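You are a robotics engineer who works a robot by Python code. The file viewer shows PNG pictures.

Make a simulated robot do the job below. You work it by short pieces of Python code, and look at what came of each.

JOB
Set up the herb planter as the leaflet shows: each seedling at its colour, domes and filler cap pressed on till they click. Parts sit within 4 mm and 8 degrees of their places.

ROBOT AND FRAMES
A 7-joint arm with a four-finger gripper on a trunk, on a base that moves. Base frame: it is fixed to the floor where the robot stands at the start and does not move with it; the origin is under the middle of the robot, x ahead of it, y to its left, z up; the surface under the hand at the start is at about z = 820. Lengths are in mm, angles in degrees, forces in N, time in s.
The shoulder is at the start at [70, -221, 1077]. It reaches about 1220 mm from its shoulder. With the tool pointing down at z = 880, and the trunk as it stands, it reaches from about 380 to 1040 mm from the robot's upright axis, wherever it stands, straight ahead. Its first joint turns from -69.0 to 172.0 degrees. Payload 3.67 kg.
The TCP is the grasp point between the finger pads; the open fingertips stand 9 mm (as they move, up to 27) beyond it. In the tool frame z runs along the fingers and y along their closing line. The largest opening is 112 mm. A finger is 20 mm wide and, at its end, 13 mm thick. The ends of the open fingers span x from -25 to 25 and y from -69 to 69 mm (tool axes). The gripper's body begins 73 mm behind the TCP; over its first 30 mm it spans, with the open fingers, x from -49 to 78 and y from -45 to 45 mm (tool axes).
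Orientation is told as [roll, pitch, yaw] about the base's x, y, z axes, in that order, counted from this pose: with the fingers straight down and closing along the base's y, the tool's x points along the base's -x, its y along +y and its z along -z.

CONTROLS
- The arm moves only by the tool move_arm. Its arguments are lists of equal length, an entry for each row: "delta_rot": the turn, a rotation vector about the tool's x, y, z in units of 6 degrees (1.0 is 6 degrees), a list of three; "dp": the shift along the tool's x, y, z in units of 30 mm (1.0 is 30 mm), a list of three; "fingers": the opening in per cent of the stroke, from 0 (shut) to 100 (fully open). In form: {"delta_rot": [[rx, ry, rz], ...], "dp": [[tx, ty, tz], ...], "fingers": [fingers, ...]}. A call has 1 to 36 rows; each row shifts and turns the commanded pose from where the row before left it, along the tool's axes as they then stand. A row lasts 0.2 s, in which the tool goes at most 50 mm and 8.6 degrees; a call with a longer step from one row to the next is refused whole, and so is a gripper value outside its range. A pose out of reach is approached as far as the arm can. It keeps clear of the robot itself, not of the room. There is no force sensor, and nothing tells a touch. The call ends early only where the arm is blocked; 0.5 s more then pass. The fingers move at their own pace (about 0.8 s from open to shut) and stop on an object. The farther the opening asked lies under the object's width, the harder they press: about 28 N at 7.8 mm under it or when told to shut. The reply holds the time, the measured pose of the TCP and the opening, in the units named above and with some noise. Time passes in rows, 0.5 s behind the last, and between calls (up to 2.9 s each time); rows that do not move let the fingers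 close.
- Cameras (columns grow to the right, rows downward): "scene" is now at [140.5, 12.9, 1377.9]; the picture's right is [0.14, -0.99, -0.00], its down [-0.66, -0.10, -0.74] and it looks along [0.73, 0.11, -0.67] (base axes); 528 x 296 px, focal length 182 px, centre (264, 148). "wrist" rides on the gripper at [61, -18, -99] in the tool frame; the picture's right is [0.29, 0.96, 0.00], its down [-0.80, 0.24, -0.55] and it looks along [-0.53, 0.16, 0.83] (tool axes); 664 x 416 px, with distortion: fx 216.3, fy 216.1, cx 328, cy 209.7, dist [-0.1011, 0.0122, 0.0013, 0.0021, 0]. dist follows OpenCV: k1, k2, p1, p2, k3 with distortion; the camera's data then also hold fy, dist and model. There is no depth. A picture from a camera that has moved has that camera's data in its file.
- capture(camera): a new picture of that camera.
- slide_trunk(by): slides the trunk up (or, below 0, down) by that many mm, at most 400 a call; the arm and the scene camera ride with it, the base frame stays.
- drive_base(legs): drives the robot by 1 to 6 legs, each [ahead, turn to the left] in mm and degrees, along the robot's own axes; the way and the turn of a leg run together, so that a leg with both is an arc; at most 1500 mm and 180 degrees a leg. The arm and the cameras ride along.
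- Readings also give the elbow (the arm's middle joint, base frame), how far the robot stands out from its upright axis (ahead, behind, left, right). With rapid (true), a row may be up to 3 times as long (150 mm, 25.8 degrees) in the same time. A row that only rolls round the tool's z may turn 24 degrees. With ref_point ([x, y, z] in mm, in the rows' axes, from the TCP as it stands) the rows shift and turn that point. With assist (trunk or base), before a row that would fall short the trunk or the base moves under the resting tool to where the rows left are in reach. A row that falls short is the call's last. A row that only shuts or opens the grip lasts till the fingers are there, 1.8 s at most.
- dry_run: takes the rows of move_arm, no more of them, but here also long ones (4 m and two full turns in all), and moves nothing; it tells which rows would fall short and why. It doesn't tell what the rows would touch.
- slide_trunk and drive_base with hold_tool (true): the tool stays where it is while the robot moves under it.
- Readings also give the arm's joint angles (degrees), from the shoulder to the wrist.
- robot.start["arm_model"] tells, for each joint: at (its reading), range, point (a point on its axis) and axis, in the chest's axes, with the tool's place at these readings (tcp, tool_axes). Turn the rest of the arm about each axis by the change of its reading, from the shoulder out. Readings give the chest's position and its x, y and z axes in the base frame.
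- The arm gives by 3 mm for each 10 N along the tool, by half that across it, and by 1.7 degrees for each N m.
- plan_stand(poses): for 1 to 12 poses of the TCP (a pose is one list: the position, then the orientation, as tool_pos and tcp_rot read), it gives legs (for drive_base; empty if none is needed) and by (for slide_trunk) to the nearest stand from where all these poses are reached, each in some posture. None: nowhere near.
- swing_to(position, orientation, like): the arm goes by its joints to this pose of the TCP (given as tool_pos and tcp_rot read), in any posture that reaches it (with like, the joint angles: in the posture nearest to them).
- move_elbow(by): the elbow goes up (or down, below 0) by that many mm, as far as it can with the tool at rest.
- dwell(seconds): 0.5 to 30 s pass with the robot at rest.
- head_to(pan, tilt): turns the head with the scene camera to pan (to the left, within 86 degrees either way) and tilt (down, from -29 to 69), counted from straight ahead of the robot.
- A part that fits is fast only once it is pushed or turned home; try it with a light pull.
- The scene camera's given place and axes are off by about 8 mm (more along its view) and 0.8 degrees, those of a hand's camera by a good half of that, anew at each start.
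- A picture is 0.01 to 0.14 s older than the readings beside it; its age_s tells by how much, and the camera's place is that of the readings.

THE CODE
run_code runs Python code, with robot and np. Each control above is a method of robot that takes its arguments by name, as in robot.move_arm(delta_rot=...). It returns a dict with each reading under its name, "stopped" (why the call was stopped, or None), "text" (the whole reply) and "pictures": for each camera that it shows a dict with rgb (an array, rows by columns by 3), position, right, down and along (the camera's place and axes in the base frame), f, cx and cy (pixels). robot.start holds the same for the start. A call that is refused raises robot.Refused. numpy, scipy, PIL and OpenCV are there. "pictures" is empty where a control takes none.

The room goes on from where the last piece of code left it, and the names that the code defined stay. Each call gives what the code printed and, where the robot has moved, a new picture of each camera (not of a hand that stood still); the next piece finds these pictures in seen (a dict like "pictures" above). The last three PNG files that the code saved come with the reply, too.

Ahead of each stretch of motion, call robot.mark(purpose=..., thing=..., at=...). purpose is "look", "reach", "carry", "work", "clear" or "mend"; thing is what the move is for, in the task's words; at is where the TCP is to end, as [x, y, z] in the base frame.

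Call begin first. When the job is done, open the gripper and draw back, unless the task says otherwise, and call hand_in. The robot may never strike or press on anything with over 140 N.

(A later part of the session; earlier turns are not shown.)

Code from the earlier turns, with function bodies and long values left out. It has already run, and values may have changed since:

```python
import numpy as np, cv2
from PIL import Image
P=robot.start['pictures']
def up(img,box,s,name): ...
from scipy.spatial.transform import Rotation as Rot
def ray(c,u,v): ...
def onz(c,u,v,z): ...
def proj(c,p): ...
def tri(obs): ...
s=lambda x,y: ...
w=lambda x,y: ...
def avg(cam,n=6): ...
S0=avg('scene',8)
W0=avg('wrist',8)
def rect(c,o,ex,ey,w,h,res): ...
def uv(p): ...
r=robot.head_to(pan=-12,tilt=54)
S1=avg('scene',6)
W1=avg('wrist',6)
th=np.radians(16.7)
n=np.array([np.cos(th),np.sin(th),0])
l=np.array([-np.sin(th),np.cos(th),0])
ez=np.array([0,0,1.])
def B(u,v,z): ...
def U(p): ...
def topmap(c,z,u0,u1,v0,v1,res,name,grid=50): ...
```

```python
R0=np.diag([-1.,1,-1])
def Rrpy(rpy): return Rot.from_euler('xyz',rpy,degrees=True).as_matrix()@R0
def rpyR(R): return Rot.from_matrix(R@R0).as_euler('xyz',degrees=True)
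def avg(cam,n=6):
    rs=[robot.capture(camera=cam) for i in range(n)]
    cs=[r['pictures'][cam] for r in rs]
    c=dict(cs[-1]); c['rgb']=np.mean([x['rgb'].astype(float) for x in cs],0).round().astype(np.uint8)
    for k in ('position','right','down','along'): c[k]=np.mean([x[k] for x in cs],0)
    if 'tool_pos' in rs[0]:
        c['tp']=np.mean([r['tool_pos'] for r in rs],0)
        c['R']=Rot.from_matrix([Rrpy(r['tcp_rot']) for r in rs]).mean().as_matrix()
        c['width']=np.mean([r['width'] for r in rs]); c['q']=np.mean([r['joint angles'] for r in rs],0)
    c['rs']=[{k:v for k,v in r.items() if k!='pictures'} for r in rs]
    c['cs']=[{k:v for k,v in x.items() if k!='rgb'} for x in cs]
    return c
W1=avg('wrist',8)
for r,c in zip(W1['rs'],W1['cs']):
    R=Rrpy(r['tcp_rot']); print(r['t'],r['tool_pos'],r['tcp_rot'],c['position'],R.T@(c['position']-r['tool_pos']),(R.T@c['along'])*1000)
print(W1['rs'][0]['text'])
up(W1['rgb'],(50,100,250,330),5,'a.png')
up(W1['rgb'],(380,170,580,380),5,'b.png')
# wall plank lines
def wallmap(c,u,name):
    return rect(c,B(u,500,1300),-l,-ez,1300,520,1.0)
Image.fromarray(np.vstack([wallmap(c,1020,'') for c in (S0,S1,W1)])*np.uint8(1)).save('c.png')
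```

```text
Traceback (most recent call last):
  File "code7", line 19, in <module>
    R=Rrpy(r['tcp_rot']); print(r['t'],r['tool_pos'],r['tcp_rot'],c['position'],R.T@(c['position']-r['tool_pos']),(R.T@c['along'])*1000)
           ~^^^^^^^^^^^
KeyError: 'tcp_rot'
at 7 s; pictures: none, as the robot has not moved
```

```python
print(W1['rs'][0]); 
for c in W1['cs']: print(c['position'],c['along']*1000,c['right']*1000,c['age_s'])
print(robot.dry_run(delta_rot=[[0,0,0]],dp=[[-5,-5,5]],fingers=[100]))
up(W1['rgb'],(50,100,250,330),5,'a.png')
up(W1['rgb'],(380,170,580,380),5,'b.png')
def wallmap(c,u,name):
    return rect(c,B(u,500,1200),-l,-ez,1300,400,1.0)
Image.fromarray(np.clip(np.vstack([wallmap(c,1020,'') for c in (S0,S1,W1)])*2.0,0,255).astype(np.uint8)).save('c.png')
```

```text
{'stopped': None, 'text': 'taken', 'taken': ''}
[ 462.   311.9 1553.9] [ 461.8  305.9 -832.6] [-551.1  834.4    0.8] 0.132
[ 462.   311.9 1553.9] [ 461.8  305.9 -832.6] [-551.1  834.4    0.8] 0.132
[ 462.   311.9 1553.9] [ 461.8  305.9 -832.6] [-551.1  834.4    0.8] 0.132
[ 462.   311.9 1553.9] [ 461.8  305.9 -832.6] [-551.1  834.4    0.8] 0.132
[ 462.   311.9 1553.9] [ 461.8  305.9 -832.6] [-551.1  834.4    0.8] 0.132
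[ 462.   311.9 1553.9] [ 461.8  305.9 -832.6] [-551.1  834.4    0.8] 0.132
[ 462.   311.9 1553.9] [ 461.8  305.9 -832.6] [-551.1  834.4    0.8] 0.132
[ 462.   311.9 1553.9] [ 461.8  305.9 -832.6] [-551.1  834.4    0.8] 0.132
{'stopped': None, 'text': 'every row is in reach', 'every row is in reach': '', 'pictures': {}}
at 7 s; pictures: scene, wrist, a.png, b.png, c.png
```

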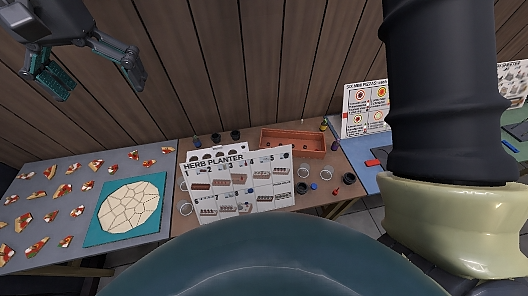

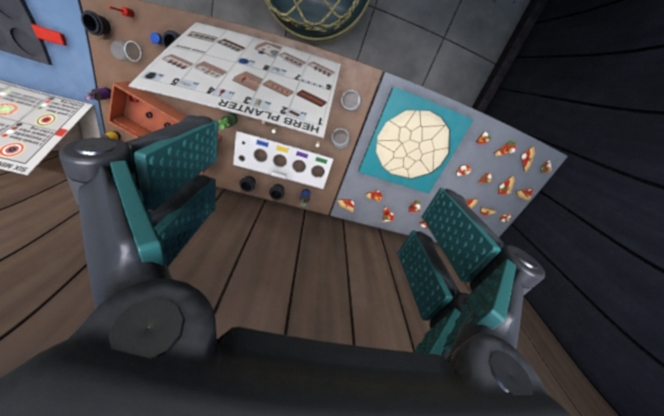

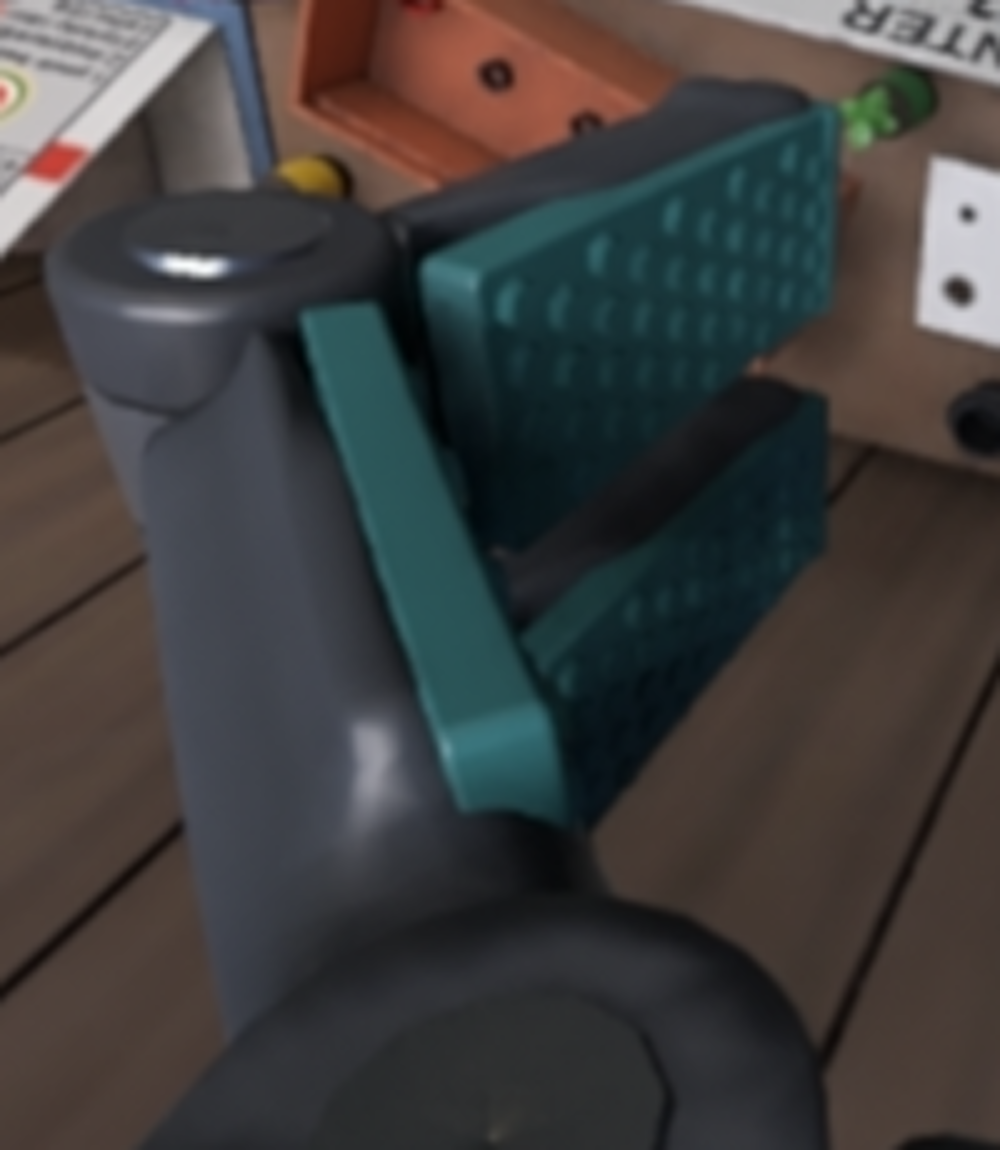

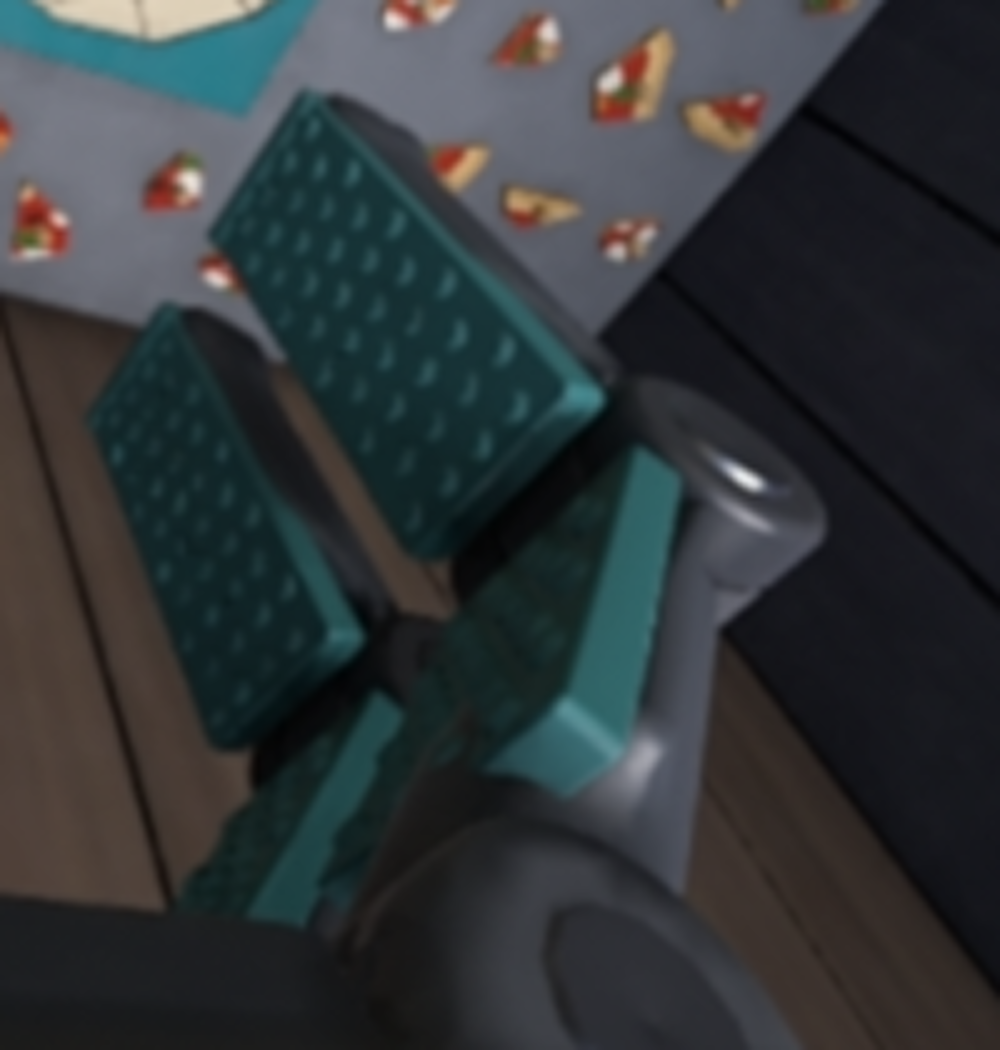

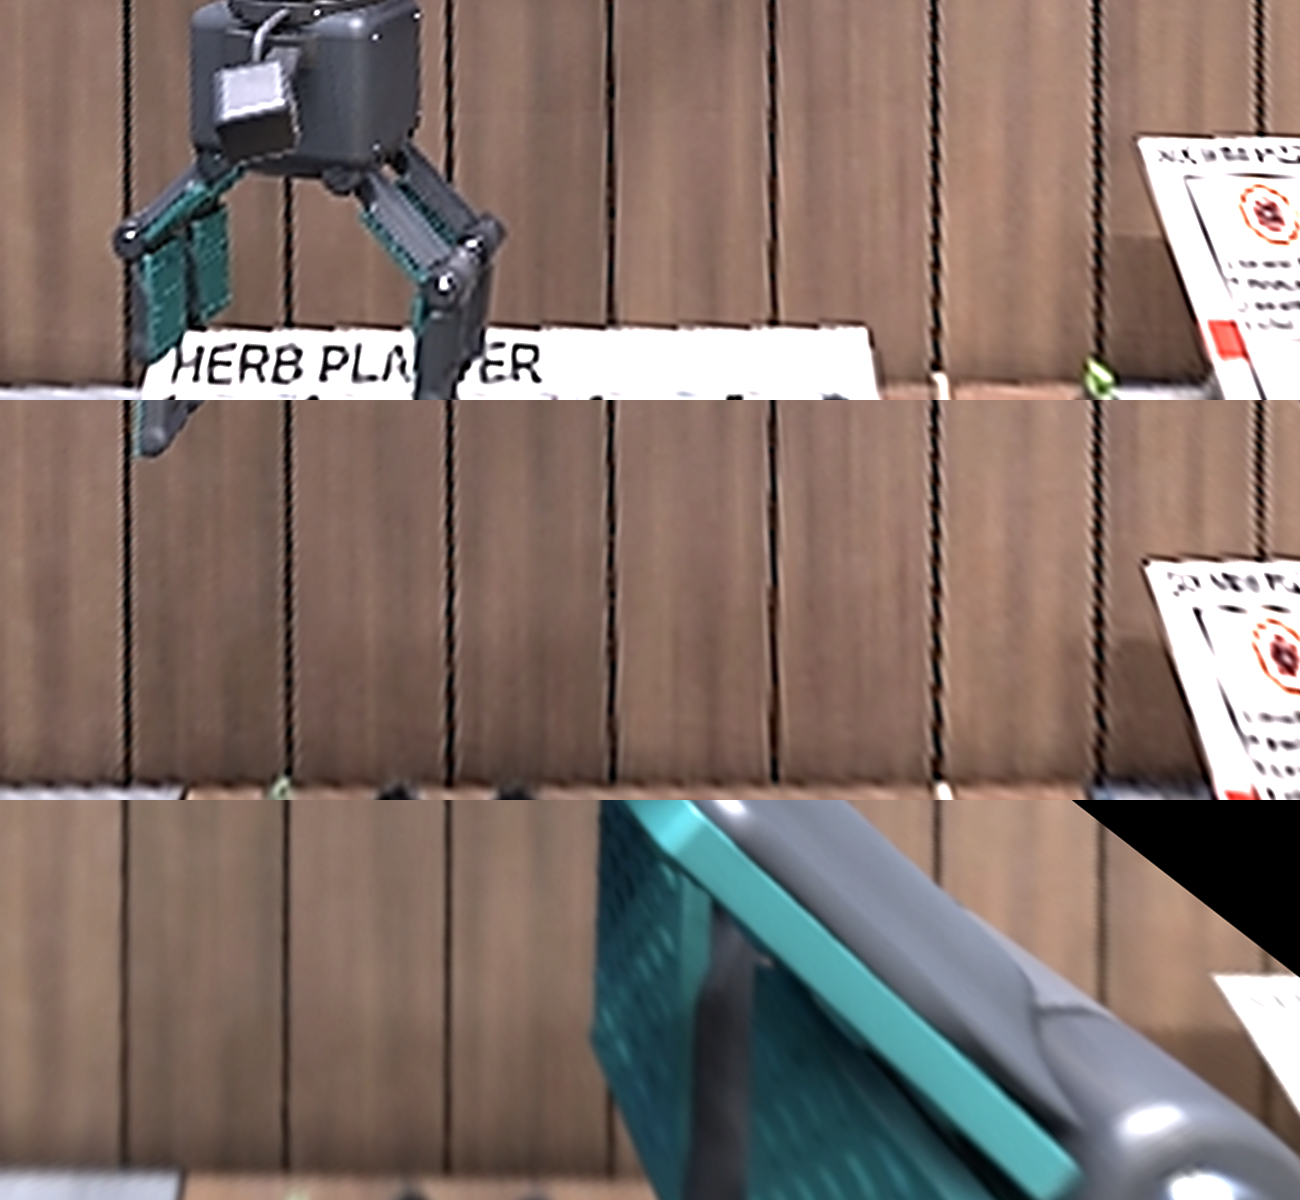

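```python
st=robot.start
Rs=Rrpy(st['tcp_rot']); c=P['wrist']
print(Rs.T@(c['position']-st['tool_pos']),[ (Rs.T@c[k]*1000) for k in('right','down','along')])
Rs1=Rrpy(r1['tcp_rot']) if 'r1' in globals() else Rrpy([-0.1,0,16.6])
print(Rs1.T@(W1['position']-[516.0,347.9,1454.4]),[ (Rs1.T@W1[k]*1000) for k in('right','down','along')])
WT=dict(W1); WT['position']=Rs.T@(c['position']-st['tool_pos'])
for k in('right','down','along'): WT[k]=Rs.T@c[k]
def onplane(c,u,v,nrm,d0):
    o,d=ray(c,u,v); nrm=np.array(nrm,float); return o+d*(d0-o@nrm)/(d@nrm)
for a in [(305,90),(210,240),(570,385),(420,560),(165,303),(88,420),(330,630),(215,745)]:
    print('R',onplane(WT,380+(a[0]+.5)/5-.5,170+(a[1]+.5)/5-.5,[0,1,0],56))
for a in [(836,110),(832,305),(490,280),(825,400),(825,550),(550,660)]:
    print('L',onplane(WT,50+(a[0]+.5)/5-.5,100+(a[1]+.5)/5-.5,[0,1,0],-56))
# leaflet top corners
s1=lambda x,y:(S1,(x+.5)/3-.5,(y+.5)/3-.5)
w1=lambda x,y:(W1,70+(x+.5)/5-.5,(y+.5)/5-.5)
p,e=tri([s(905,150),s1(875,433),w1(293,430)]);print(U(p),e)
p,e=tri([s1(538,489),w1(1271,690)]);print(U(p),e)
p,e=tri([s(925,652),s1(885,615),w1(632,112),w(118,123)]);print(U(p),e)
p,e=tri([s(212,743),s1(601,674),w1(1354,320),w(1183,110)]);print(U(p),e)
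print('tank FR top',[ (U(p),e) for p,e in [tri([s(1143,333),s1(977,457),w1(222,418)])]])
print('tank BR top',[ (U(p),e) for p,e in [tri([s(1122,238),s1(972,396),w1(194,608)])]])
```

```text
[ 62.  -19.4 -99.4] [array([287.2, 957.9,   1.2]), array([-796.2,  239.4, -555.7]), array([-532.6,  158.7,  831.5])]
[ 62.  -19.2 -99.5] [array([289.8, 957.1,  -2.5]), array([-796.9,  239.9, -554.3]), array([-529.9,  162.7,  832.3])]
R [27.5 56.   4.7]
R [ 6.2 56.   4.5]
R [ 27.9  56.  -43.1]
R [  8.3  56.  -44.2]
R [-4.5 56.   5.1]
R [-25.8  56.    5.1]
R [ -3.9  56.  -42.8]
R [-23.8  56.  -43. ]
L [ 34.6 -56.  -14.8]
L [ 17.8 -56.  -14.2]
L [ 35.1 -56.  -53.5]
L [  9.  -56.  -15.2]
L [ -7.9 -56.  -15. ]
L [ 11.1 -56.  -53.8]
[ 649.6 -226.2 1087.3] [1.3451122316934334, 0.22918315679460913, 2.7252093439273373]
[ 658.2  192.5 1076.7] [0.6491577920666008, 0.9918291033535618]
[ 498.4 -225.6  835.3] [0.331738589040717, 0.2070050367695744, 0.39440257702787723, 0.7157853830971319]
[502.  190.6 829.1] [1.149999238133739, 1.0813483609285501, 1.288834536987861, 2.293426876799126]
tank FR top [(array([ 702.4, -443.1,  893.4]), [0.34713731529323766, 0.11423413558154251, 0.7743323029070865])]
tank BR top [(array([ 829.4, -488.7,  889.1]), [0.7611827915679299, 0.46126308340469185, 0.9153409326065518])]
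at 7 s; pictures: none, as the robot has not moved
```

```python
from scipy.optimize import least_squares
Rp=[(305,90),(210,240),(570,385),(420,560),(165,303),(88,420),(330,630),(215,745)]
Lp=[(836,110),(832,305),(490,280),(825,400),(825,550),(550,660)]
obs=np.array([(380+(a[0]+.5)/5-.5,170+(a[1]+.5)/5-.5) for a in Rp]+[(50+(a[0]+.5)/5-.5,100+(a[1]+.5)/5-.5) for a in Lp])
def adj(c,dp,dr):
    c=dict(c); Q=Rot.from_rotvec(np.radians(dr)).as_matrix(); c['position']=c['position']+dp
    for k in('right','down','along'): c[k]=Q@c[k]
    return c
def f(x):
    zt,zb,xo,xi=x[6:10]; y=56.15
    pts=[(xo,y,zt),(xi,y,zt),(xo,y,zb),(xi,y,zb),(-xi,y,zt),(-xo,y,zt),(-xi,y,zb),(-xo,y,zb),(xo,-y,zt),(xi,-y,zt),(xo,-y,zb),(-xi,-y,zt),(-xo,-y,zt),(-xi,-y,zb)]
    return np.r_[(proj(adj(WT,x[:3],x[3:6]),pts)-obs).ravel(),x[:3]/4,x[3:6]/.5,(zt-9)/1]
o=least_squares(f,[0,0,0,0,0,0,9,-40,25,5]); print(o.x,o.fun)
```

```text
[ -7.4   5.6  10.2   0.3   0.7  -0.4   8.4 -36.   24.    5. ] [ 0.2  0.3  0.7 -0.7 -0.3 -0.3 -2.7 -0.7  1.   0.   1.2 -0.5  0.9  0.2 -0.2  1.1  0.5 -0.  -0.7  0.1  0.3 -0.5  0.1 -1.1 -0.5 -0.9  0.2  2.3 -1.8  1.4  2.5
  0.6  1.4 -0.7 -0.6]
at 7 s; pictures: none, as the robot has not moved
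```

```python
AM=st['arm_model']; q0=np.array(AM['at']); AP=np.array(AM['point']); AX=np.array(AM['axis']); AX/=np.linalg.norm(AX,axis=1)[:,None]
QR=np.array(AM['range'])
def fk(q,chest):
    cp,cR=chest; R=cR.copy(); t=cp.copy(); pts=[];axs=[]
    for i in range(7):
        pts.append(R@AP[i]+t); axs.append(R@AX[i])
        Q=Rot.from_rotvec(AX[i]*np.radians(q[i]-q0[i])).as_matrix()
        t=R@(AP[i]-Q@AP[i])+t; R=R@Q
    return R@np.array(AM['tcp'])+t, R@np.array(AM['tool_axes']).T, np.array(pts),np.array(axs)
def chestof(r): return np.array(r['chest position']),np.array(r['chest axes']).T
last=r
p,R,pts,axs=fk(last['joint angles'],chestof(last)); print(p,rpyR(R),pts[3],last['elbow'])
def ik(p,R,qi,chest,wq=1e-3):
    q=np.array(qi,float)
    for it in range(60):
        pp,RR,pts,axs=fk(q,chest)
        e=np.r_[(p-pp),Rot.from_matrix(R@RR.T).as_rotvec()*300]
        if np.abs(e).max()<.05:break
        J=np.vstack([np.cross(axs,pp-pts).T,axs.T*300])
        dq=np.degrees(J.T@np.linalg.solve(J@J.T+np.eye(6)*25,e)); m=np.abs(dq).max()
        q=np.clip(q+dq*min(1,10/m),QR[:,0],QR[:,1])
    return q,np.abs(e).max()
def RT(psi,tilt=0,tdir=0):
    # psi: yaw in table frame; the wrist leans by tilt toward table direction tdir (0=+u wall, 90=+v left, 180=robot)
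    a=np.radians(tdir); d=np.cos(a)*n+np.sin(a)*l
    return Rot.from_rotvec(np.cross(ez,d)*np.radians(tilt)).as_matrix()@Rrpy([0,0,psi+16.7])
from scipy.spatial.transform import Slerp
def follow(q,chest,poses,N=12):
    p,R,_,_=fk(q,chest); out=[]
    for p1,R1 in poses:
        sl=Slerp([0,1],Rot.from_matrix([R,R1]))
        for a in np.linspace(0,1,N+1)[1:]:
            q,e=ik(p+(p1-p)*a,sl(a).as_matrix(),q,chest)
        p,R=p1,R1; pts=fk(q,chest)[2]; print(q.round(),round(e,1),'elbow',U(pts[3]).round(),'wrist',U(pts[5]).round())
    return q
for psi in (-90,90):
    print(psi)
    follow(last['joint angles'],chestof(last),[(B(800,193,1150),RT(psi)),(B(748,193,860),RT(psi)),(B(800,100,1000),RT(psi)),(B(866,-188,1000),RT(psi)),(B(866,-188,870),RT(psi)),(B(720,10,860),RT(psi,10,0)),(B(805,-383,870),RT(psi)),(B(985,-428,860),RT(psi,15,180))])
```

```text
Traceback (most recent call last):
  File "code11", line 13, in <module>
    p,R,pts,axs=fk(last['joint angles'],chestof(last)); print(p,rpyR(R),pts[3],last['elbow'])
                   ~~~~^^^^^^^^^^^^^^^^
KeyError: 'joint angles'
at 7 s; pictures: none, as the robot has not moved
```

```python
last={'tool_pos':[516.0,347.9,1454.4],'tcp_rot':[-0.05,0,16.6],'width':112.3,'joint angles':[127.7,10.0,91.7,105.9,127.9,87.7,-84.2],'elbow':[668.9,-106.6,1671.0],'chest position':[134.6,18.4,1354.2],'chest axes':[[0.958,0.2867,-0.0001],[-0.2867,0.958,0.0001],[0.0002,-0.0001,1.0]]}
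p,R,pts,axs=fk(last['joint angles'],chestof(last)); print(p,rpyR(R),pts[3],last['elbow'])
def ik(p,R,qi,chest,wq=1e-3):
    q=np.array(qi,float)
    for it in range(60):
        pp,RR,pts,axs=fk(q,chest)
        e=np.r_[(p-pp),Rot.from_matrix(R@RR.T).as_rotvec()*300]
        if np.abs(e).max()<.05:break
        J=np.vstack([np.cross(axs,pp-pts).T,axs.T*300])
        dq=np.degrees(J.T@np.linalg.solve(J@J.T+np.eye(6)*25,e)); m=np.abs(dq).max()
        q=np.clip(q+dq*min(1,10/m),QR[:,0],QR[:,1])
    return q,np.abs(e).max()
def RT(psi,tilt=0,tdir=0):
    a=np.radians(tdir); d=np.cos(a)*n+np.sin(a)*l
    return Rot.from_rotvec(np.cross(ez,d)*np.radians(tilt)).as_matrix()@Rrpy([0,0,psi+16.7])
from scipy.spatial.transform import Slerp
def follow(q,chest,poses,N=12):
    p,R,_,_=fk(q,chest); out=[]
    for p1,R1 in poses:
        sl=Slerp([0,1],Rot.from_matrix([R,R1]))
        for a in np.linspace(0,1,N+1)[1:]:
            q,e=ik(p+(p1-p)*a,sl(a).as_matrix(),q,chest)
        p,R=p1,R1; pts=fk(q,chest)[2]; print(U(p).round(),q.round(),round(e,1),'elbow',U(pts[3]).round(),'wrist',U(pts[5]).round())
    return q
for psi in (-90,90):
    print(psi)
    follow(last['joint angles'],chestof(last),[(B(800,193,1150),RT(psi)),(B(748,193,860),RT(psi)),(B(800,100,1000),RT(psi)),(B(866,-188,1000),RT(psi)),(B(866,-188,870),RT(psi)),(B(720,10,860),RT(psi,10,0)),(B(805,-383,870),RT(psi)),(B(985,-428,860),RT(psi,15,180))])
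```

```text
[ 517.1  347.2 1453.8] [-0.  -0.1 16.5] [ 672.9 -108.2 1672.2] [668.9, -106.6, 1671.0]
-90
[ 800.  193. 1150.] [118.   1.  59.  94. 120.  62. -13.] 0.0 elbow [ 671. -220. 1584.] wrist [ 800.  193. 1372.]
[748. 193. 860.] [101.  -9.  44.  92. 105.  43.  -1.] 0.0 elbow [ 709. -138. 1429.] wrist [ 748.  193. 1082.]
[ 800.  100. 1000.] [112.   5.  48. 100. 111.  49. -11.] 0.0 elbow [ 696. -257. 1527.] wrist [ 800.  100. 1222.]
[ 866. -188. 1000.] [115.  30.  38. 103. 107.  49. -33.] 0.0 elbow [ 635. -481. 1526.] wrist [ 866. -188. 1222.]
[ 866. -188.  870.] [105.  26.  35.  98. 101.  41. -30.] 0.0 elbow [ 673. -450. 1446.] wrist [ 866. -188. 1092.]
[720.  10. 860.] [102.  10.  41. 105. 106.  44. -12.] 0.0 elbow [ 714. -313. 1432.] wrist [ 758.   10. 1078.]
[ 805. -383.  870.] [111.  43.  25. 104.  97.  38. -41.] 0.0 elbow [ 580. -586. 1466.] wrist [ 805. -383. 1092.]
[ 985. -428.  860.] [103.  40.  32.  83.  98.  31. -50.] 0.0 elbow [ 614. -559. 1415.] wrist [ 928. -428. 1074.]
90
[ 800.  193. 1150.] [  90.    8.   92.   94.   90.   92. -172.] 66.9 elbow [ 724. -282. 1356.] wrist [ 800.  193. 1372.]
[748. 193. 860.] [  91.   -0.   57.   92.   90.   57. -172.] 32.5 elbow [ 724. -211. 1342.] wrist [ 748.  193. 1082.]
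[ 800.  100. 1000.] [  93.   16.   71.  100.   90.   72. -172.] 74.7 elbow [ 714. -349. 1372.] wrist [ 800.  100. 1221.]
[ 866. -188. 1000.] [  96.   42.   67.  103.   90.   70. -172.] 195.2 elbow [ 613. -564. 1384.] wrist [ 866. -188. 1221.]
[ 866. -188.  870.] [  95.   34.   51.   98.   90.   54. -172.] 190.2 elbow [ 649. -513. 1373.] wrist [ 866. -188. 1091.]
[720.  10. 860.] [  87.   22.   61.  105.   90.   63. -172.] 86.4 elbow [ 697. -406. 1313.] wrist [ 758.   10. 1078.]
[ 805. -383.  870.] [ 105.   50.   36.  104.   90.   47. -172.] 252.9 elbow [ 550. -626. 1420.] wrist [ 805. -383. 1091.]
[ 985. -428.  860.] [  97.   45.   43.   83.   90.   38. -172.] 290.3 elbow [ 591. -591. 1377.] wrist [ 928. -428. 1074.]
at 7 s; pictures: none, as the robot has not moved
```

```python
cmd={'p':np.array(last['tool_pos'],float),'R':Rrpy(last['tcp_rot']),'f':100.}
LOG=[]
def plan(wps,vmax=44,wmax=7.5,blend=40,endv=None):
    # wps: list of (p,R,fingers); None keeps
    ps=[cmd['p']];Rs=[cmd['R']];fs=[cmd['f']]
    for p,R,f in wps:
        ps.append(ps[-1] if p is None else np.array(p,float));Rs.append(Rs[-1] if R is None else R);fs.append(fs[-1] if f is None else f)
    ps=np.array(ps);RR=Rot.from_matrix(Rs);K=len(ps)
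    L=np.linalg.norm(np.diff(ps,axis=0),axis=1)
    t=np.linspace(0,K-1,(K-1)*200+1)
    Pp=np.c_[[np.interp(t,range(K),ps[:,i]) for i in range(3)]].T
    for k in range(1,K-1):
        b=min(blend,.45*L[k-1],.45*L[k])
        if b<1: continue
        a0=k-b/L[k-1];a1=k+b/L[k]; m=(t>=a0)&(t<=a1)
        A=ps[k]+(ps[k-1]-ps[k])*b/L[k-1];C=ps[k]+(ps[k+1]-ps[k])*b/L[k]
        s_=np.where(t[m]<k,.5*(t[m]-a0)/(k-a0),.5+.5*(t[m]-k)/(a1-k))[:,None]
        Pp[m]=(1-s_)**2*A+2*s_*(1-s_)*ps[k]+s_**2*C
    sl=Slerp(range(K),RR);Rt=sl(t);F=np.interp(t,range(K),fs)
    ds=np.maximum(np.maximum(np.linalg.norm(np.diff(Pp,axis=0),axis=1)/vmax,np.degrees((Rt[1:]*Rt[:-1].inv()).magnitude())/wmax),1e-7)
    S=np.r_[0,np.cumsum(ds)];T=S[-1]
    N=1
    while True:
        wv=np.array([min(1,(i+1)*.45,(N-i)*.35) for i in range(N)])
        if wv.sum()>=T:break
        N+=1
    sk=np.cumsum(wv)/wv.sum()*T; tk=np.interp(sk,S,t); tk[-1]=K-1
    return [(np.array([np.interp(a,t,Pp[:,i]) for i in range(3)]),sl(a).as_matrix(),float(np.interp(a,t,F))) for a in tk]
def rows(seq):
    p,R=cmd['p'],cmd['R'];dr=[];dp=[];ff=[]
    for p1,R1,f in seq:
        dp.append((R.T@(p1-p)/30).tolist());dr.append((np.degrees(Rot.from_matrix(R.T@R1).as_rotvec())/6).tolist());ff.append(float(np.clip(f,0,100)));p,R=p1,R1
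    return dict(delta_rot=dr,dp=dp,fingers=ff)
def run(seq,**kw):
    global last
    for i in range(0,len(seq),36):
        sq=seq[i:i+36]
        r=robot.move_arm(**rows(sq),**kw); last=r
        cmd.update(p=sq[-1][0],R=sq[-1][1],f=sq[-1][2])
        Rm=Rrpy(r['tcp_rot']);e=U(np.array(r['tool_pos'])-cmd['p']);er=U(np.degrees(Rot.from_matrix(Rm@cmd['R'].T).as_rotvec()))
        LOG.append((dict(cmd),{k:v for k,v in r.items() if k!='pictures'}))
        print('t',r['t'],'rows',len(sq),'U',U(r['tool_pos']),'err',e,'rot',er.round(2).tolist(),'w',r['width'],'q',np.round(r['joint angles']),'elb',U(r['elbow']).round(),'chest z',r['chest position'][2],r['stopped'])
        if r['stopped'] or np.linalg.norm(e)>12: print(r['text']); raise RuntimeError('stopped')
    return r
def go(wps,**kw): return run(plan(wps,**kw))
def dry(wps,**kw): return robot.dry_run(**rows(plan(wps,**kw)[:36]))['text']
def hold(f,k=1): return [(cmd['p'],cmd['R'],f)]*k
PICS={}
def shot(name,k=4):
    cs=[robot.capture(camera='wrist')['pictures']['wrist'] for i in range(k)]
    c=dict(cs[-1]);c['rgb']=np.mean([x['rgb'].astype(float) for x in cs],0).round().astype(np.uint8)
    c['tp']=np.array(last['tool_pos'],float);c['R']=Rrpy(last['tcp_rot']);c['w']=last['width'];c['cmd']=dict(cmd)
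    PICS[name]=c;return c
wps=[(B(740,190,1270),RT(-55),60),(B(775,193,1150),RT(-90),35),(B(770,193,1010),RT(-90),35)]
print(dry(wps))
robot.mark(purpose="reach",thing="first wick",at=B(748,193,862).tolist())
go(wps); c=shot('a1')
print(c['R'].T@(c['position']-c['tp']),[ (c['R'].T@c[k]*1000) for k in('right','down','along')])
up(c['rgb'],(0,0,664,416),2.4,'a.png')
```

```text
every row is in reach
t 11.0 rows 17 U [ 770.5  194.8 1009.3] err [ 0.5  1.8 -0.7] rot [0.0, 0.0, 0.2] w 38.8 q [111.  -3.  52.  96. 112.  52.  -6.] elb [ 695. -186. 1519.] chest z 1357.5 None
[ 60.3 -19.  -99.2] [array([287.4, 957.8,   0.5]), array([-797.2,  239.5, -554.2]), array([-530.9,  158.9,  832.4])]
at 11 s; pictures: scene, wrist, a.png
```

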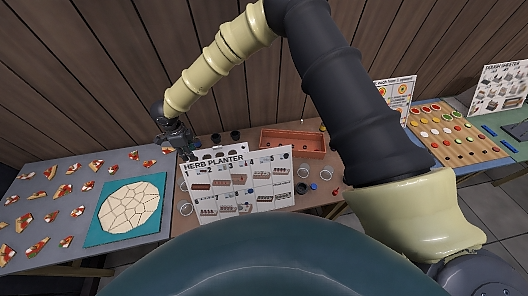

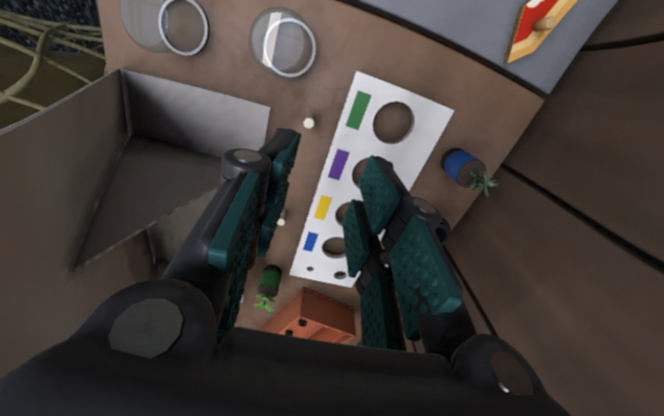

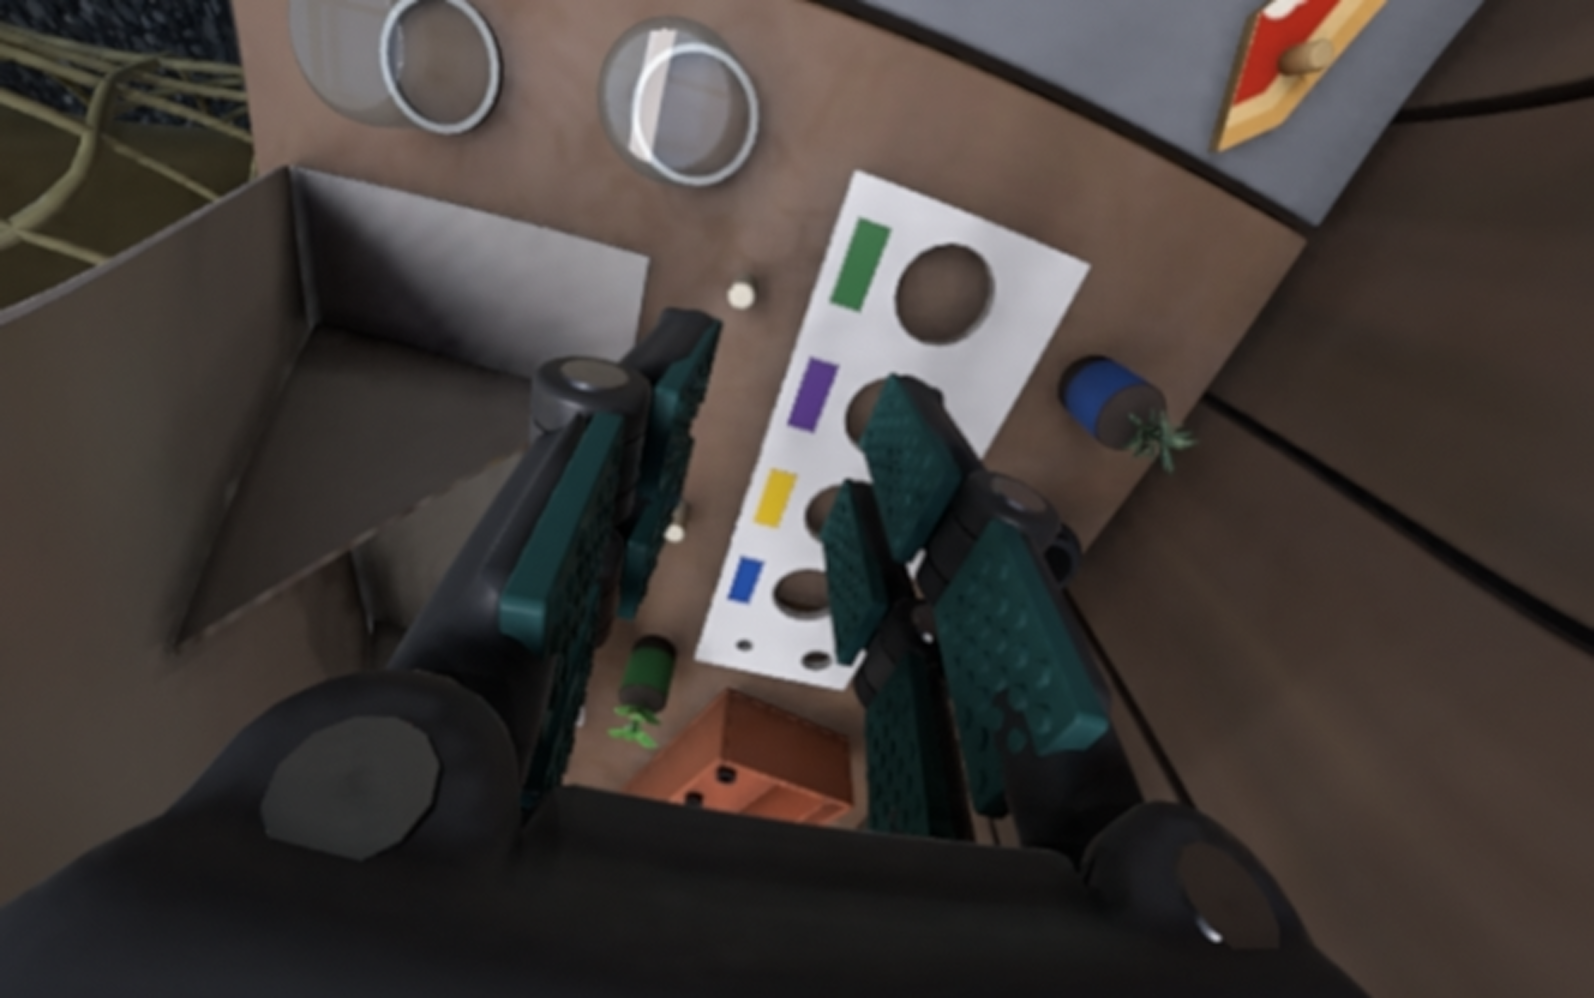

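```python
def crop(c,box,s,name,gain=1.0,tick=10):
    x0,y0,x1,y1=box; im=c['rgb'] if isinstance(c,dict) else c
    im=cv2.resize(im[y0:y1,x0:x1],None,fx=s,fy=s,interpolation=cv2.INTER_CUBIC).astype(float)
    im=np.clip(255*(im/255)**(1/gain),0,255).astype(np.uint8)
    if tick:
        for x in range(-(-x0//tick)*tick,x1,tick):
            X=int((x-x0+.5)*s-.5); im[:8,X]=(255,255,0)
            if x%(2*tick)==0: cv2.putText(im,str(x),(X-12,20),0,.4,(255,255,0),1)
        for y in range(-(-y0//tick)*tick,y1,tick):
            Y=int((y-y0+.5)*s-.5); im[Y,:8]=(255,255,0)
            if y%(2*tick)==0: cv2.putText(im,str(y),(10,Y+4),0,.4,(255,255,0),1)
    if name: Image.fromarray(im).save(name)
    return im
crop(c,(240,60,470,300),5,'a.png',1.3)
crop(W1,(220,115,345,210),10,'b.png',1.0)
crop(seen['scene'],(130,60,250,180),8,'c.png',1.6)
print(seen['wrist']['position'],c['position'],cmd['p'],cmd['R'].T@(c['position']-cmd['p']),[ (cmd['R'].T@c[k]*1000) for k in('right','down','along')])
```

```text
[ 646.3  460.2 1108.5] [ 646.3  460.2 1108.5] [ 682.1  406.1 1010. ] [ 62.1 -18.7 -98.5] [array([290.7, 956.8,   0.5]), array([-796.3,  242.3, -554.2]), array([-530.4,  160.8,  832.4])]
at 11 s; pictures: a.png, b.png, c.png
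```

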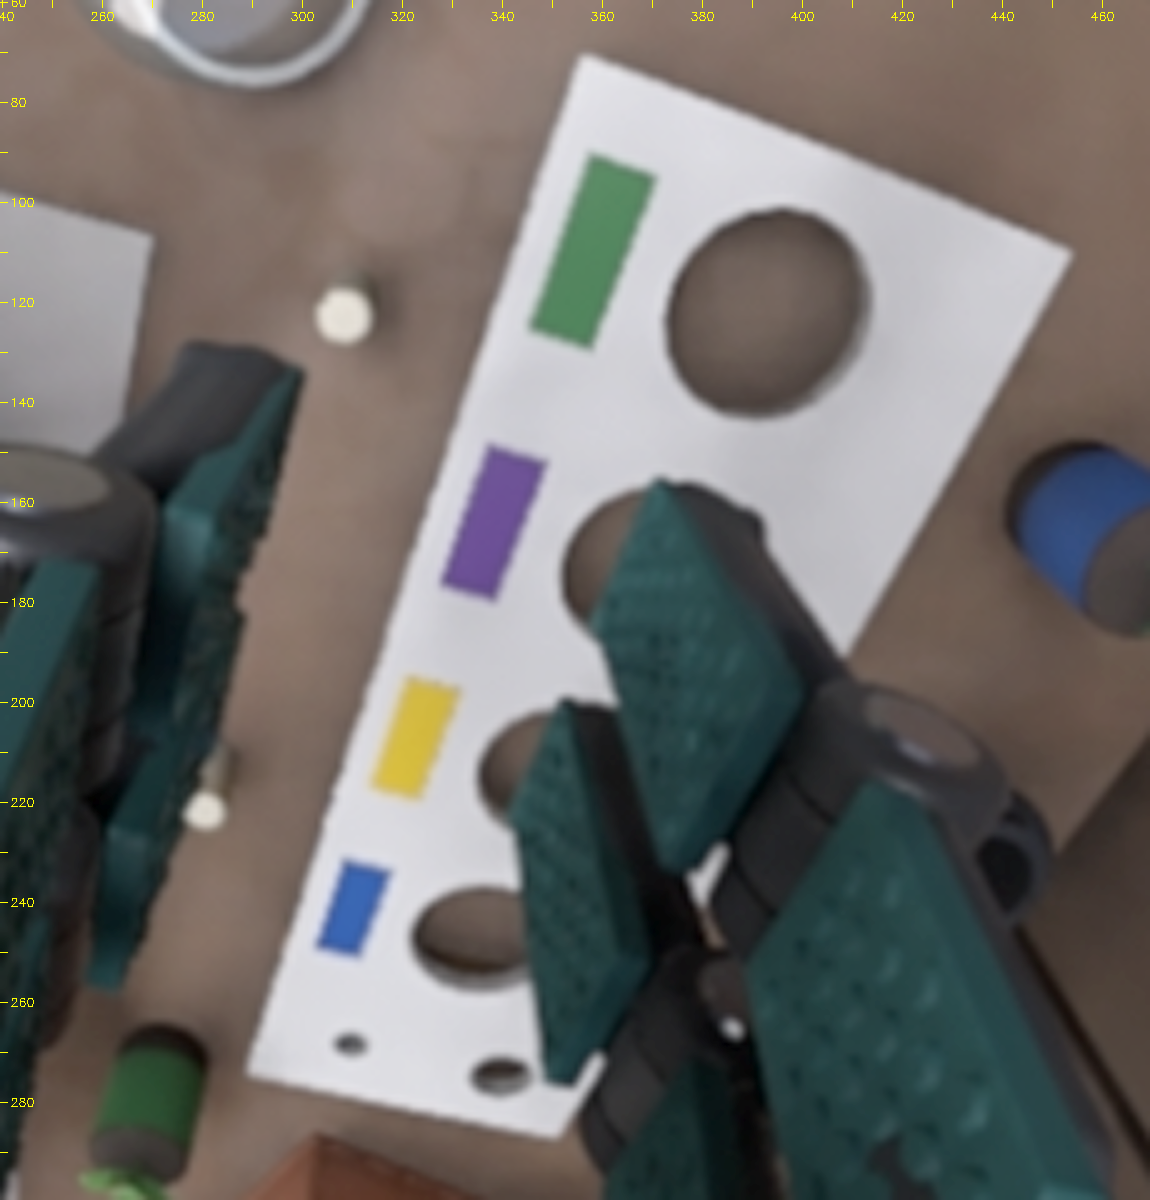

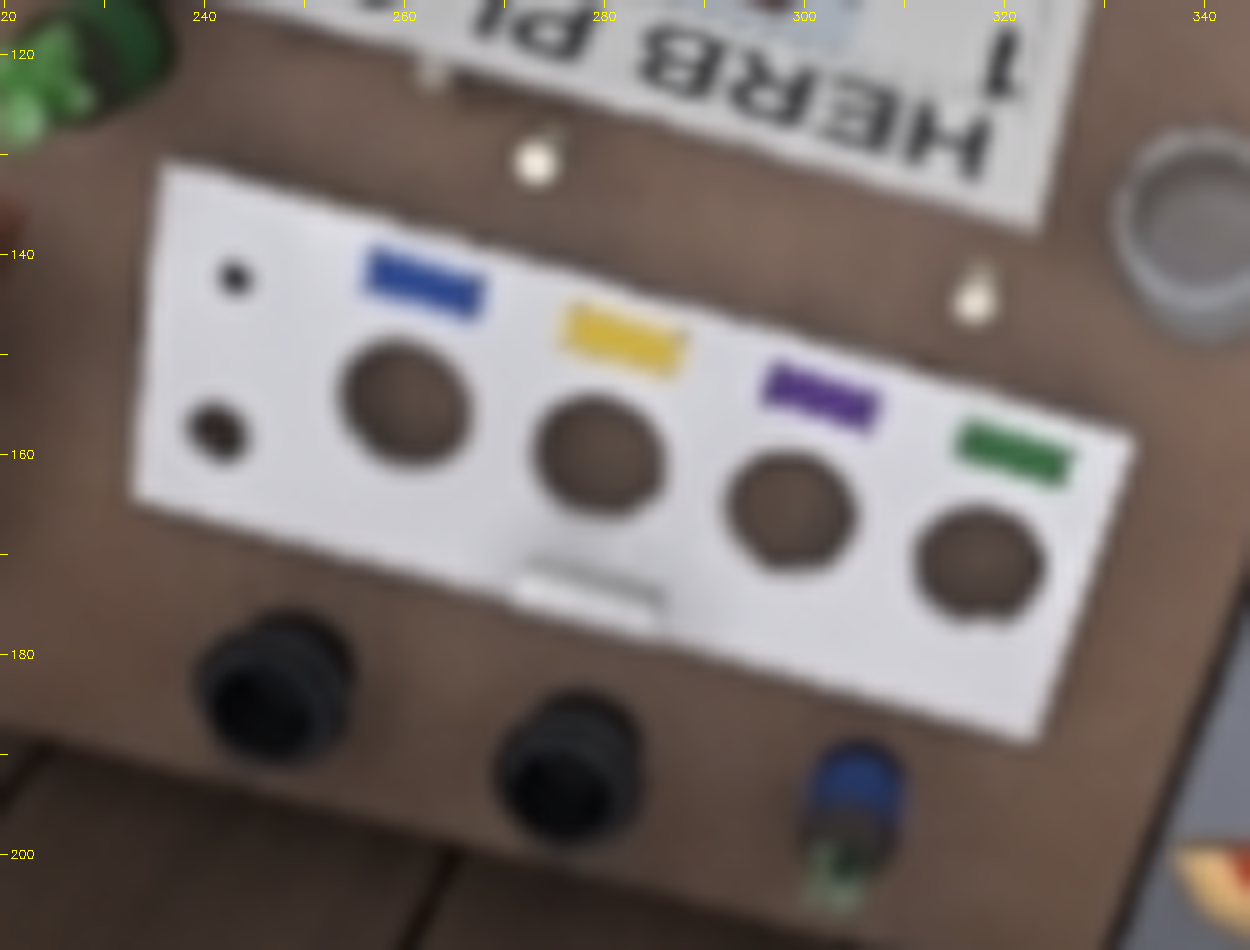

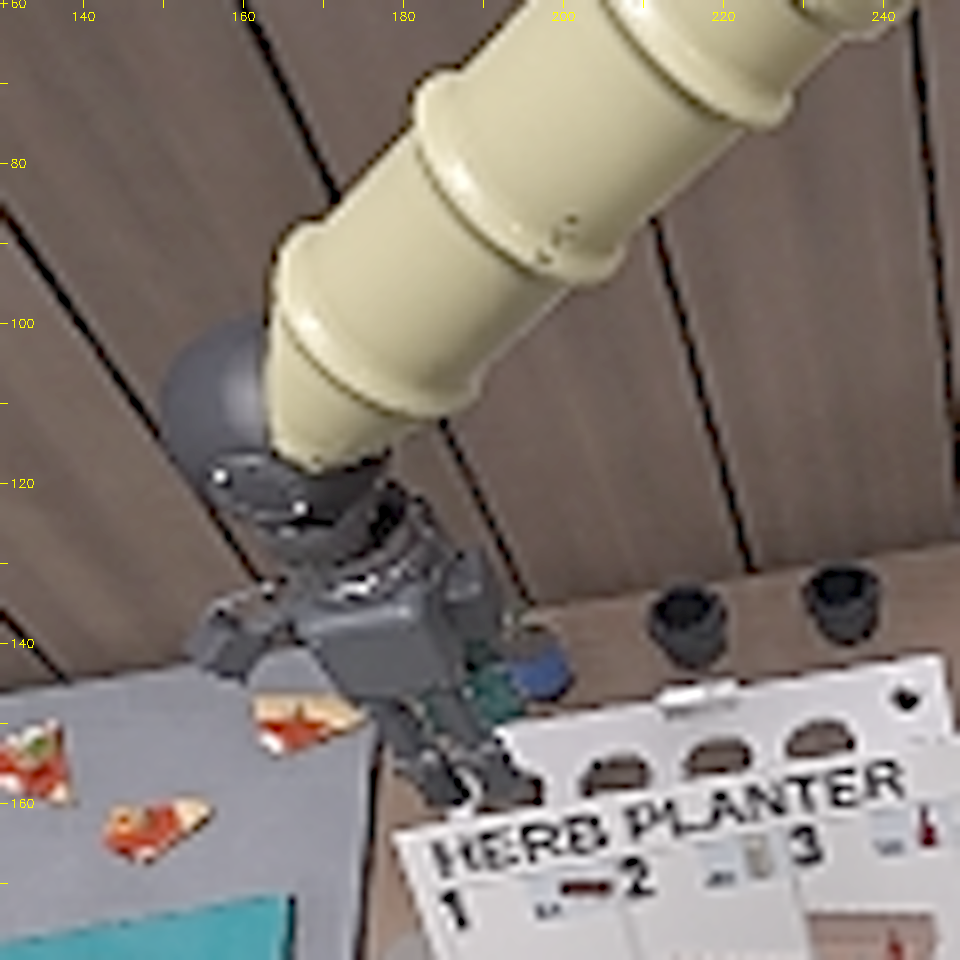

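```python
PICS['W1']=W1; PICS['W0']=W0
CT=np.array([61.5,-18.9,-99.1]); 
Cr=np.array([[287.6,957.7,0],[-796.8,239.5,-554.6],[-531.2,159.6,832.1]]).T/1000
u_,_,vt=np.linalg.svd(Cr);Cr=u_@vt
def camR(c):
    M=np.c_[c['right'],c['down'],c['along']];u_,_,vt=np.linalg.svd(M);return u_@vt
def toolpose(c):
    R=camR(c)@Cr.T; return c['position']-R@CT,R
CAL=np.zeros(6)
def cal(c,x=None,e=None):
    # calibrated camera in base frame
    x=CAL if x is None else x
    p,R=toolpose(c)
    if e is not None: p=p+e[:3];R=Rot.from_rotvec(np.radians(e[3:])).as_matrix()@R
    M=R@Rot.from_rotvec(np.radians(x[3:6])).as_matrix()@Cr
    d=dict(c);d.update(position=p+R@(CT+x[:3]),right=M[:,0],down=M[:,1],along=M[:,2]);return d
def calT(c,x=None):
    x=CAL if x is None else x
    M=Rot.from_rotvec(np.radians(x[3:6])).as_matrix()@Cr
    d=dict(c);d.update(position=CT+x[:3],right=M[:,0],down=M[:,1],along=M[:,2]);return d
OBS=[]
def add(pic,org,sc,sig=0.4,**kw):
    for k,(X,Y) in kw.items(): OBS.append((pic,k,org[0]+(X+.5)/sc-.5,org[1]+(Y+.5)/sc-.5,sig))
add('a1',(240,60),5,dFL=(582,53),dBL=(1074,254),dFR=(246,1074),dBR=(559,1137),lg=(592,254),lp=(493.5,523),ly=(414,739),lb=(353,909),hf=(351,1044),hc=(501,1075),wA=(344,315),wB=(205,811))
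add('W1',(220,115),10,dFL=(1137,436),dBL=(1038,745),dFR=(162,161),dBR=(131,500),lg=(1014,454),lp=(821,397),ly=(623,340),lb=(425,284),hf=(236,278),hc=(217,433),wA=(974,301),wB=(536,163))
PADS=[] # (group,width,side,xname,zname,u,v)
for (sx,zn,sy),o_ in zip([('o','t',1),('i','t',1),('o','b',1),('i','b',1),('-i','t',1),('-o','t',1),('-i','b',1),('-o','b',1),('o','t',-1),('i','t',-1),('o','b',-1),('-i','t',-1),('-o','t',-1),('-i','b',-1)],obs): PADS.append((0,112.3,sy,sx,zn,*o_))
for (sx,zn,sy),a in zip([('o','t',1),('i','t',1),('o','b',1),('i','b',1),('-i','t',1),('-o','t',1),('-i','b',1),('-o','b',1),('o','t',-1)],[(660,479),(590,628),(803,688),(668,872),(563,700),(510,825),(648,960),(548,1083),(303,370)]): PADS.append((1,38.8,sy,sx,zn,240+(a[0]+.5)/5-.5,60+(a[1]+.5)/5-.5))
def BA(show=True,usepads=True):
    global CAL,PT,PE
    names=sorted({o[1] for o in OBS if sum(q[1]==o[1] for q in OBS)>1}); pics=sorted({o[0] for o in OBS}); G=1+max(p[0] for p in PADS)
    ob=[o for o in OBS if o[1] in names]
    X0=np.array([tri([(cal(PICS[o[0]]),o[2],o[3]) for o in ob if o[1]==k])[0] for k in names])
    def f(x):
        cx=x[:6];xo,xi,pl,dy=x[6:10];zt=x[10:10+G];E=x[10+G:10+G+6*len(pics)].reshape(-1,6);X=x[10+G+6*len(pics):].reshape(-1,3)
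        res=[]
        for i,pn in enumerate(pics):
            oo=[o for o in ob if o[0]==pn]
            if oo: res.append(((proj(cal(PICS[pn],cx,E[i]),X[[names.index(o[1]) for o in oo]])-np.array([o[2:4] for o in oo]))/np.array([[o[4]] for o in oo])).ravel())
        xs={'o':xo,'i':xi,'-o':-xo,'-i':-xi}
        pp=[(xs[p[3]],p[2]*(p[1]/2+dy),zt[p[0]]-(pl if p[4]=='b' else 0)) for p in PADS]
        res.append((proj(calT(W1,cx),pp)-np.array([p[5:7] for p in PADS])).ravel()/(1.2 if usepads else 30))
        res+= [cx[:3]/6,cx[3:]/.5,[(zt[0]-9)/1.5,(xo-24.5)/.7,(xi-5.5)/.7,dy/1.5],(E/[.5,.5,.5,.1,.1,.1]).ravel()]
        return np.concatenate(res)
    o=least_squares(f,np.r_[CAL,24.5,5.5,44,0,[9]+[22]*(G-1),np.zeros(6*len(pics)),X0.ravel()],loss='soft_l1',f_scale=2)
    x=o.x;sd=np.sqrt(np.diag(np.linalg.pinv(o.jac.T@o.jac)))
    CAL=x[:6];PE=dict(zip(pics,x[10+G:10+G+6*len(pics)].reshape(-1,6)));PT=dict(zip(names,x[10+G+6*len(pics):].reshape(-1,3)))
    if show:
        print('CAL',x[:6].round(2).tolist(),'sd',sd[:6].round(2).tolist(),'pads',x[6:10+G],'rms',np.sqrt(np.mean(o.fun**2)).round(2),'max',np.abs(o.fun).max().round(1))
        for k in names: print(k,U(PT[k]),end='; ')
        print()
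BA()
```

```text
CAL [-4.53, 4.12, 7.82, 0.19, 0.07, -0.41] sd [0.62, 0.4, 1.74, 0.13, 0.14, 0.16] pads [24.9  5.2 45.6  1.7  8.6 25.6] rms 0.91 max 5.6
dBL [891.5 260.1 861.6]; dBR [902.  -72.  839.5]; dFL [782.4 262.2 829.1]; dFR [779.3 -71.6 840.2]; hc [868.7 -44.2 839.4]; hf [811.8 -43.3 840.5]; lb [796.5  18.8 840.1]; lg [798.8 223.6 834.8]; lp [798.1 154.7 836.7]; ly [797.   86.2 838.8]; wA [748.1 195.5 845.1]; wB [744.2  49.2 847.6];
at 11 s; pictures: none, as the robot has not moved
```

```python
LEVEL=[['dFL','dBL','dFR','dBR','lg','lp','ly','lb','hf','hc'],['wA','wB','wC','wD']]
def BA(show=True,usepads=True,res_=False):
    global CAL,PT,PE
    names=sorted({o[1] for o in OBS if sum(q[1]==o[1] for q in OBS)>1}); pics=sorted({o[0] for o in OBS}); G=1+max(p[0] for p in PADS)
    ob=[o for o in OBS if o[1] in names]
    X0=np.array([tri([(cal(PICS[o[0]]),o[2],o[3]) for o in ob if o[1]==k])[0] for k in names])
    grp=[[o for o in ob if o[0]==pn] for pn in pics]
    gi=[[names.index(o[1]) for o in oo] for oo in grp]; guv=[np.array([o[2:4] for o in oo]) for oo in grp]; gs=[np.array([[o[4]] for o in oo]) for oo in grp]
    lv=[[names.index(k) for k in g if k in names] for g in LEVEL]
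    def f(x):
        cx=x[:6];xo,xi,pl,dy=x[6:10];zt=x[10:10+G];E=x[10+G:10+G+6*len(pics)].reshape(-1,6);X=x[10+G+6*len(pics):].reshape(-1,3)
        res=[]
        for i,pn in enumerate(pics):
            if gi[i]: res.append(((proj(cal(PICS[pn],cx,E[i]),X[gi[i]])-guv[i])/gs[i]).ravel())
        xs={'o':xo,'i':xi,'-o':-xo,'-i':-xi}
        pp=[(xs[p[3]],p[2]*(p[1]/2+dy),zt[p[0]]-(pl if p[4]=='b' else 0)) for p in PADS]
        res.append((proj(calT(W1,cx),pp)-np.array([p[5:7] for p in PADS])).ravel()/(1.2 if usepads else 30))
        res+= [cx[:3]/6,cx[3:]/.5,[(zt[0]-9)/1.5,(xo-24.5)/.7,(xi-5.5)/.7,dy/1.5],(E/[.5,.5,.5,.1,.1,.1]).ravel()]
        res+=[(X[g,2]-X[g,2].mean())/.2 for g in lv if g]
        return np.concatenate(res)
    o=least_squares(f,np.r_[CAL,24.5,5.5,44,0,[9]+[22]*(G-1),np.zeros(6*len(pics)),X0.ravel()],loss='soft_l1',f_scale=2)
    x=o.x;sd=np.sqrt(np.diag(np.linalg.pinv(o.jac.T@o.jac)))
    CAL=x[:6];PE=dict(zip(pics,x[10+G:10+G+6*len(pics)].reshape(-1,6)));PT=dict(zip(names,x[10+G+6*len(pics):].reshape(-1,3)))
    if show:
        print('CAL',x[:6].round(2).tolist(),'sd',sd[:6].round(2).tolist(),'pads',x[6:10+G],'rms',np.sqrt(np.mean(o.fun**2)).round(2),'max',np.abs(o.fun).max().round(1))
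        for k in names: print(k,U(PT[k]),end='; ')
        print()
        k=0
        for oo in grp:
            for o_ in oo:
                if np.abs(o.fun[k:k+2]).max()>2.5: print('out',o_[:2],o.fun[k:k+2]*o_[4])
                k+=2
        if res_: print('pad res',o.fun[k:k+2*len(PADS)].reshape(-1,2).T*1.2); print({a:b.round(2).tolist() for a,b in PE.items()})
BA(res_=True)
c=cal(PICS['a1'])
print('wick dia',11.4/216*np.linalg.norm(PT['wA']-c['position']))
topmap(c,826,640,960,-120,320,0.35,'a.png',20)
```

```text
CAL [-4.51, 4.03, 7.96, 0.15, 0.02, -0.43] sd [0.61, 0.39, 1.73, 0.13, 0.14, 0.16] pads [24.9  5.2 45.5  1.7  8.6 25.6] rms 0.89 max 5.5
dBL [903.6 261.1 840.2]; dBR [902.1 -71.5 840.2]; dFL [781.2 261.5 840.2]; dFR [779.7 -71.5 840.3]; hc [868.7 -43.6 840.2]; hf [812.3 -43.4 840.3]; lb [796.8  18.9 840.3]; lg [797.9 224.  840.2]; lp [797.6 155.8 840.2]; ly [797.   86.9 840.2]; wA [748.3 196.  848.1]; wB [744.5  49.5 848.1]; 
pad res [[ 1.   1.1  0.2 -2.6  1.2  1.3  0.7 -0.5  0.3 -0.7  0.4  0.1 -0.4  0.9  1.4  2.4 -6.6 -0.4  1.8  1.9 -5.6 -0.6 -0.6]
 [ 0.1 -1.   0.2 -0.6 -0.2 -0.8  0.2  0.7 -0.7 -0.2  0.3 -1.2 -1.   3.2  0.4  0.5 -0.6  0.5  0.1 -1.  -0.5  1.7 -0.2]]
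{'W1': [0.2, -0.02, 0.08, -0.01, -0.1, -0.04], 'a1': [-0.2, 0.02, -0.08, 0.02, 0.03, 0.03]}
wick dia 13.634910875403731
at 11 s; pictures: a.png
```

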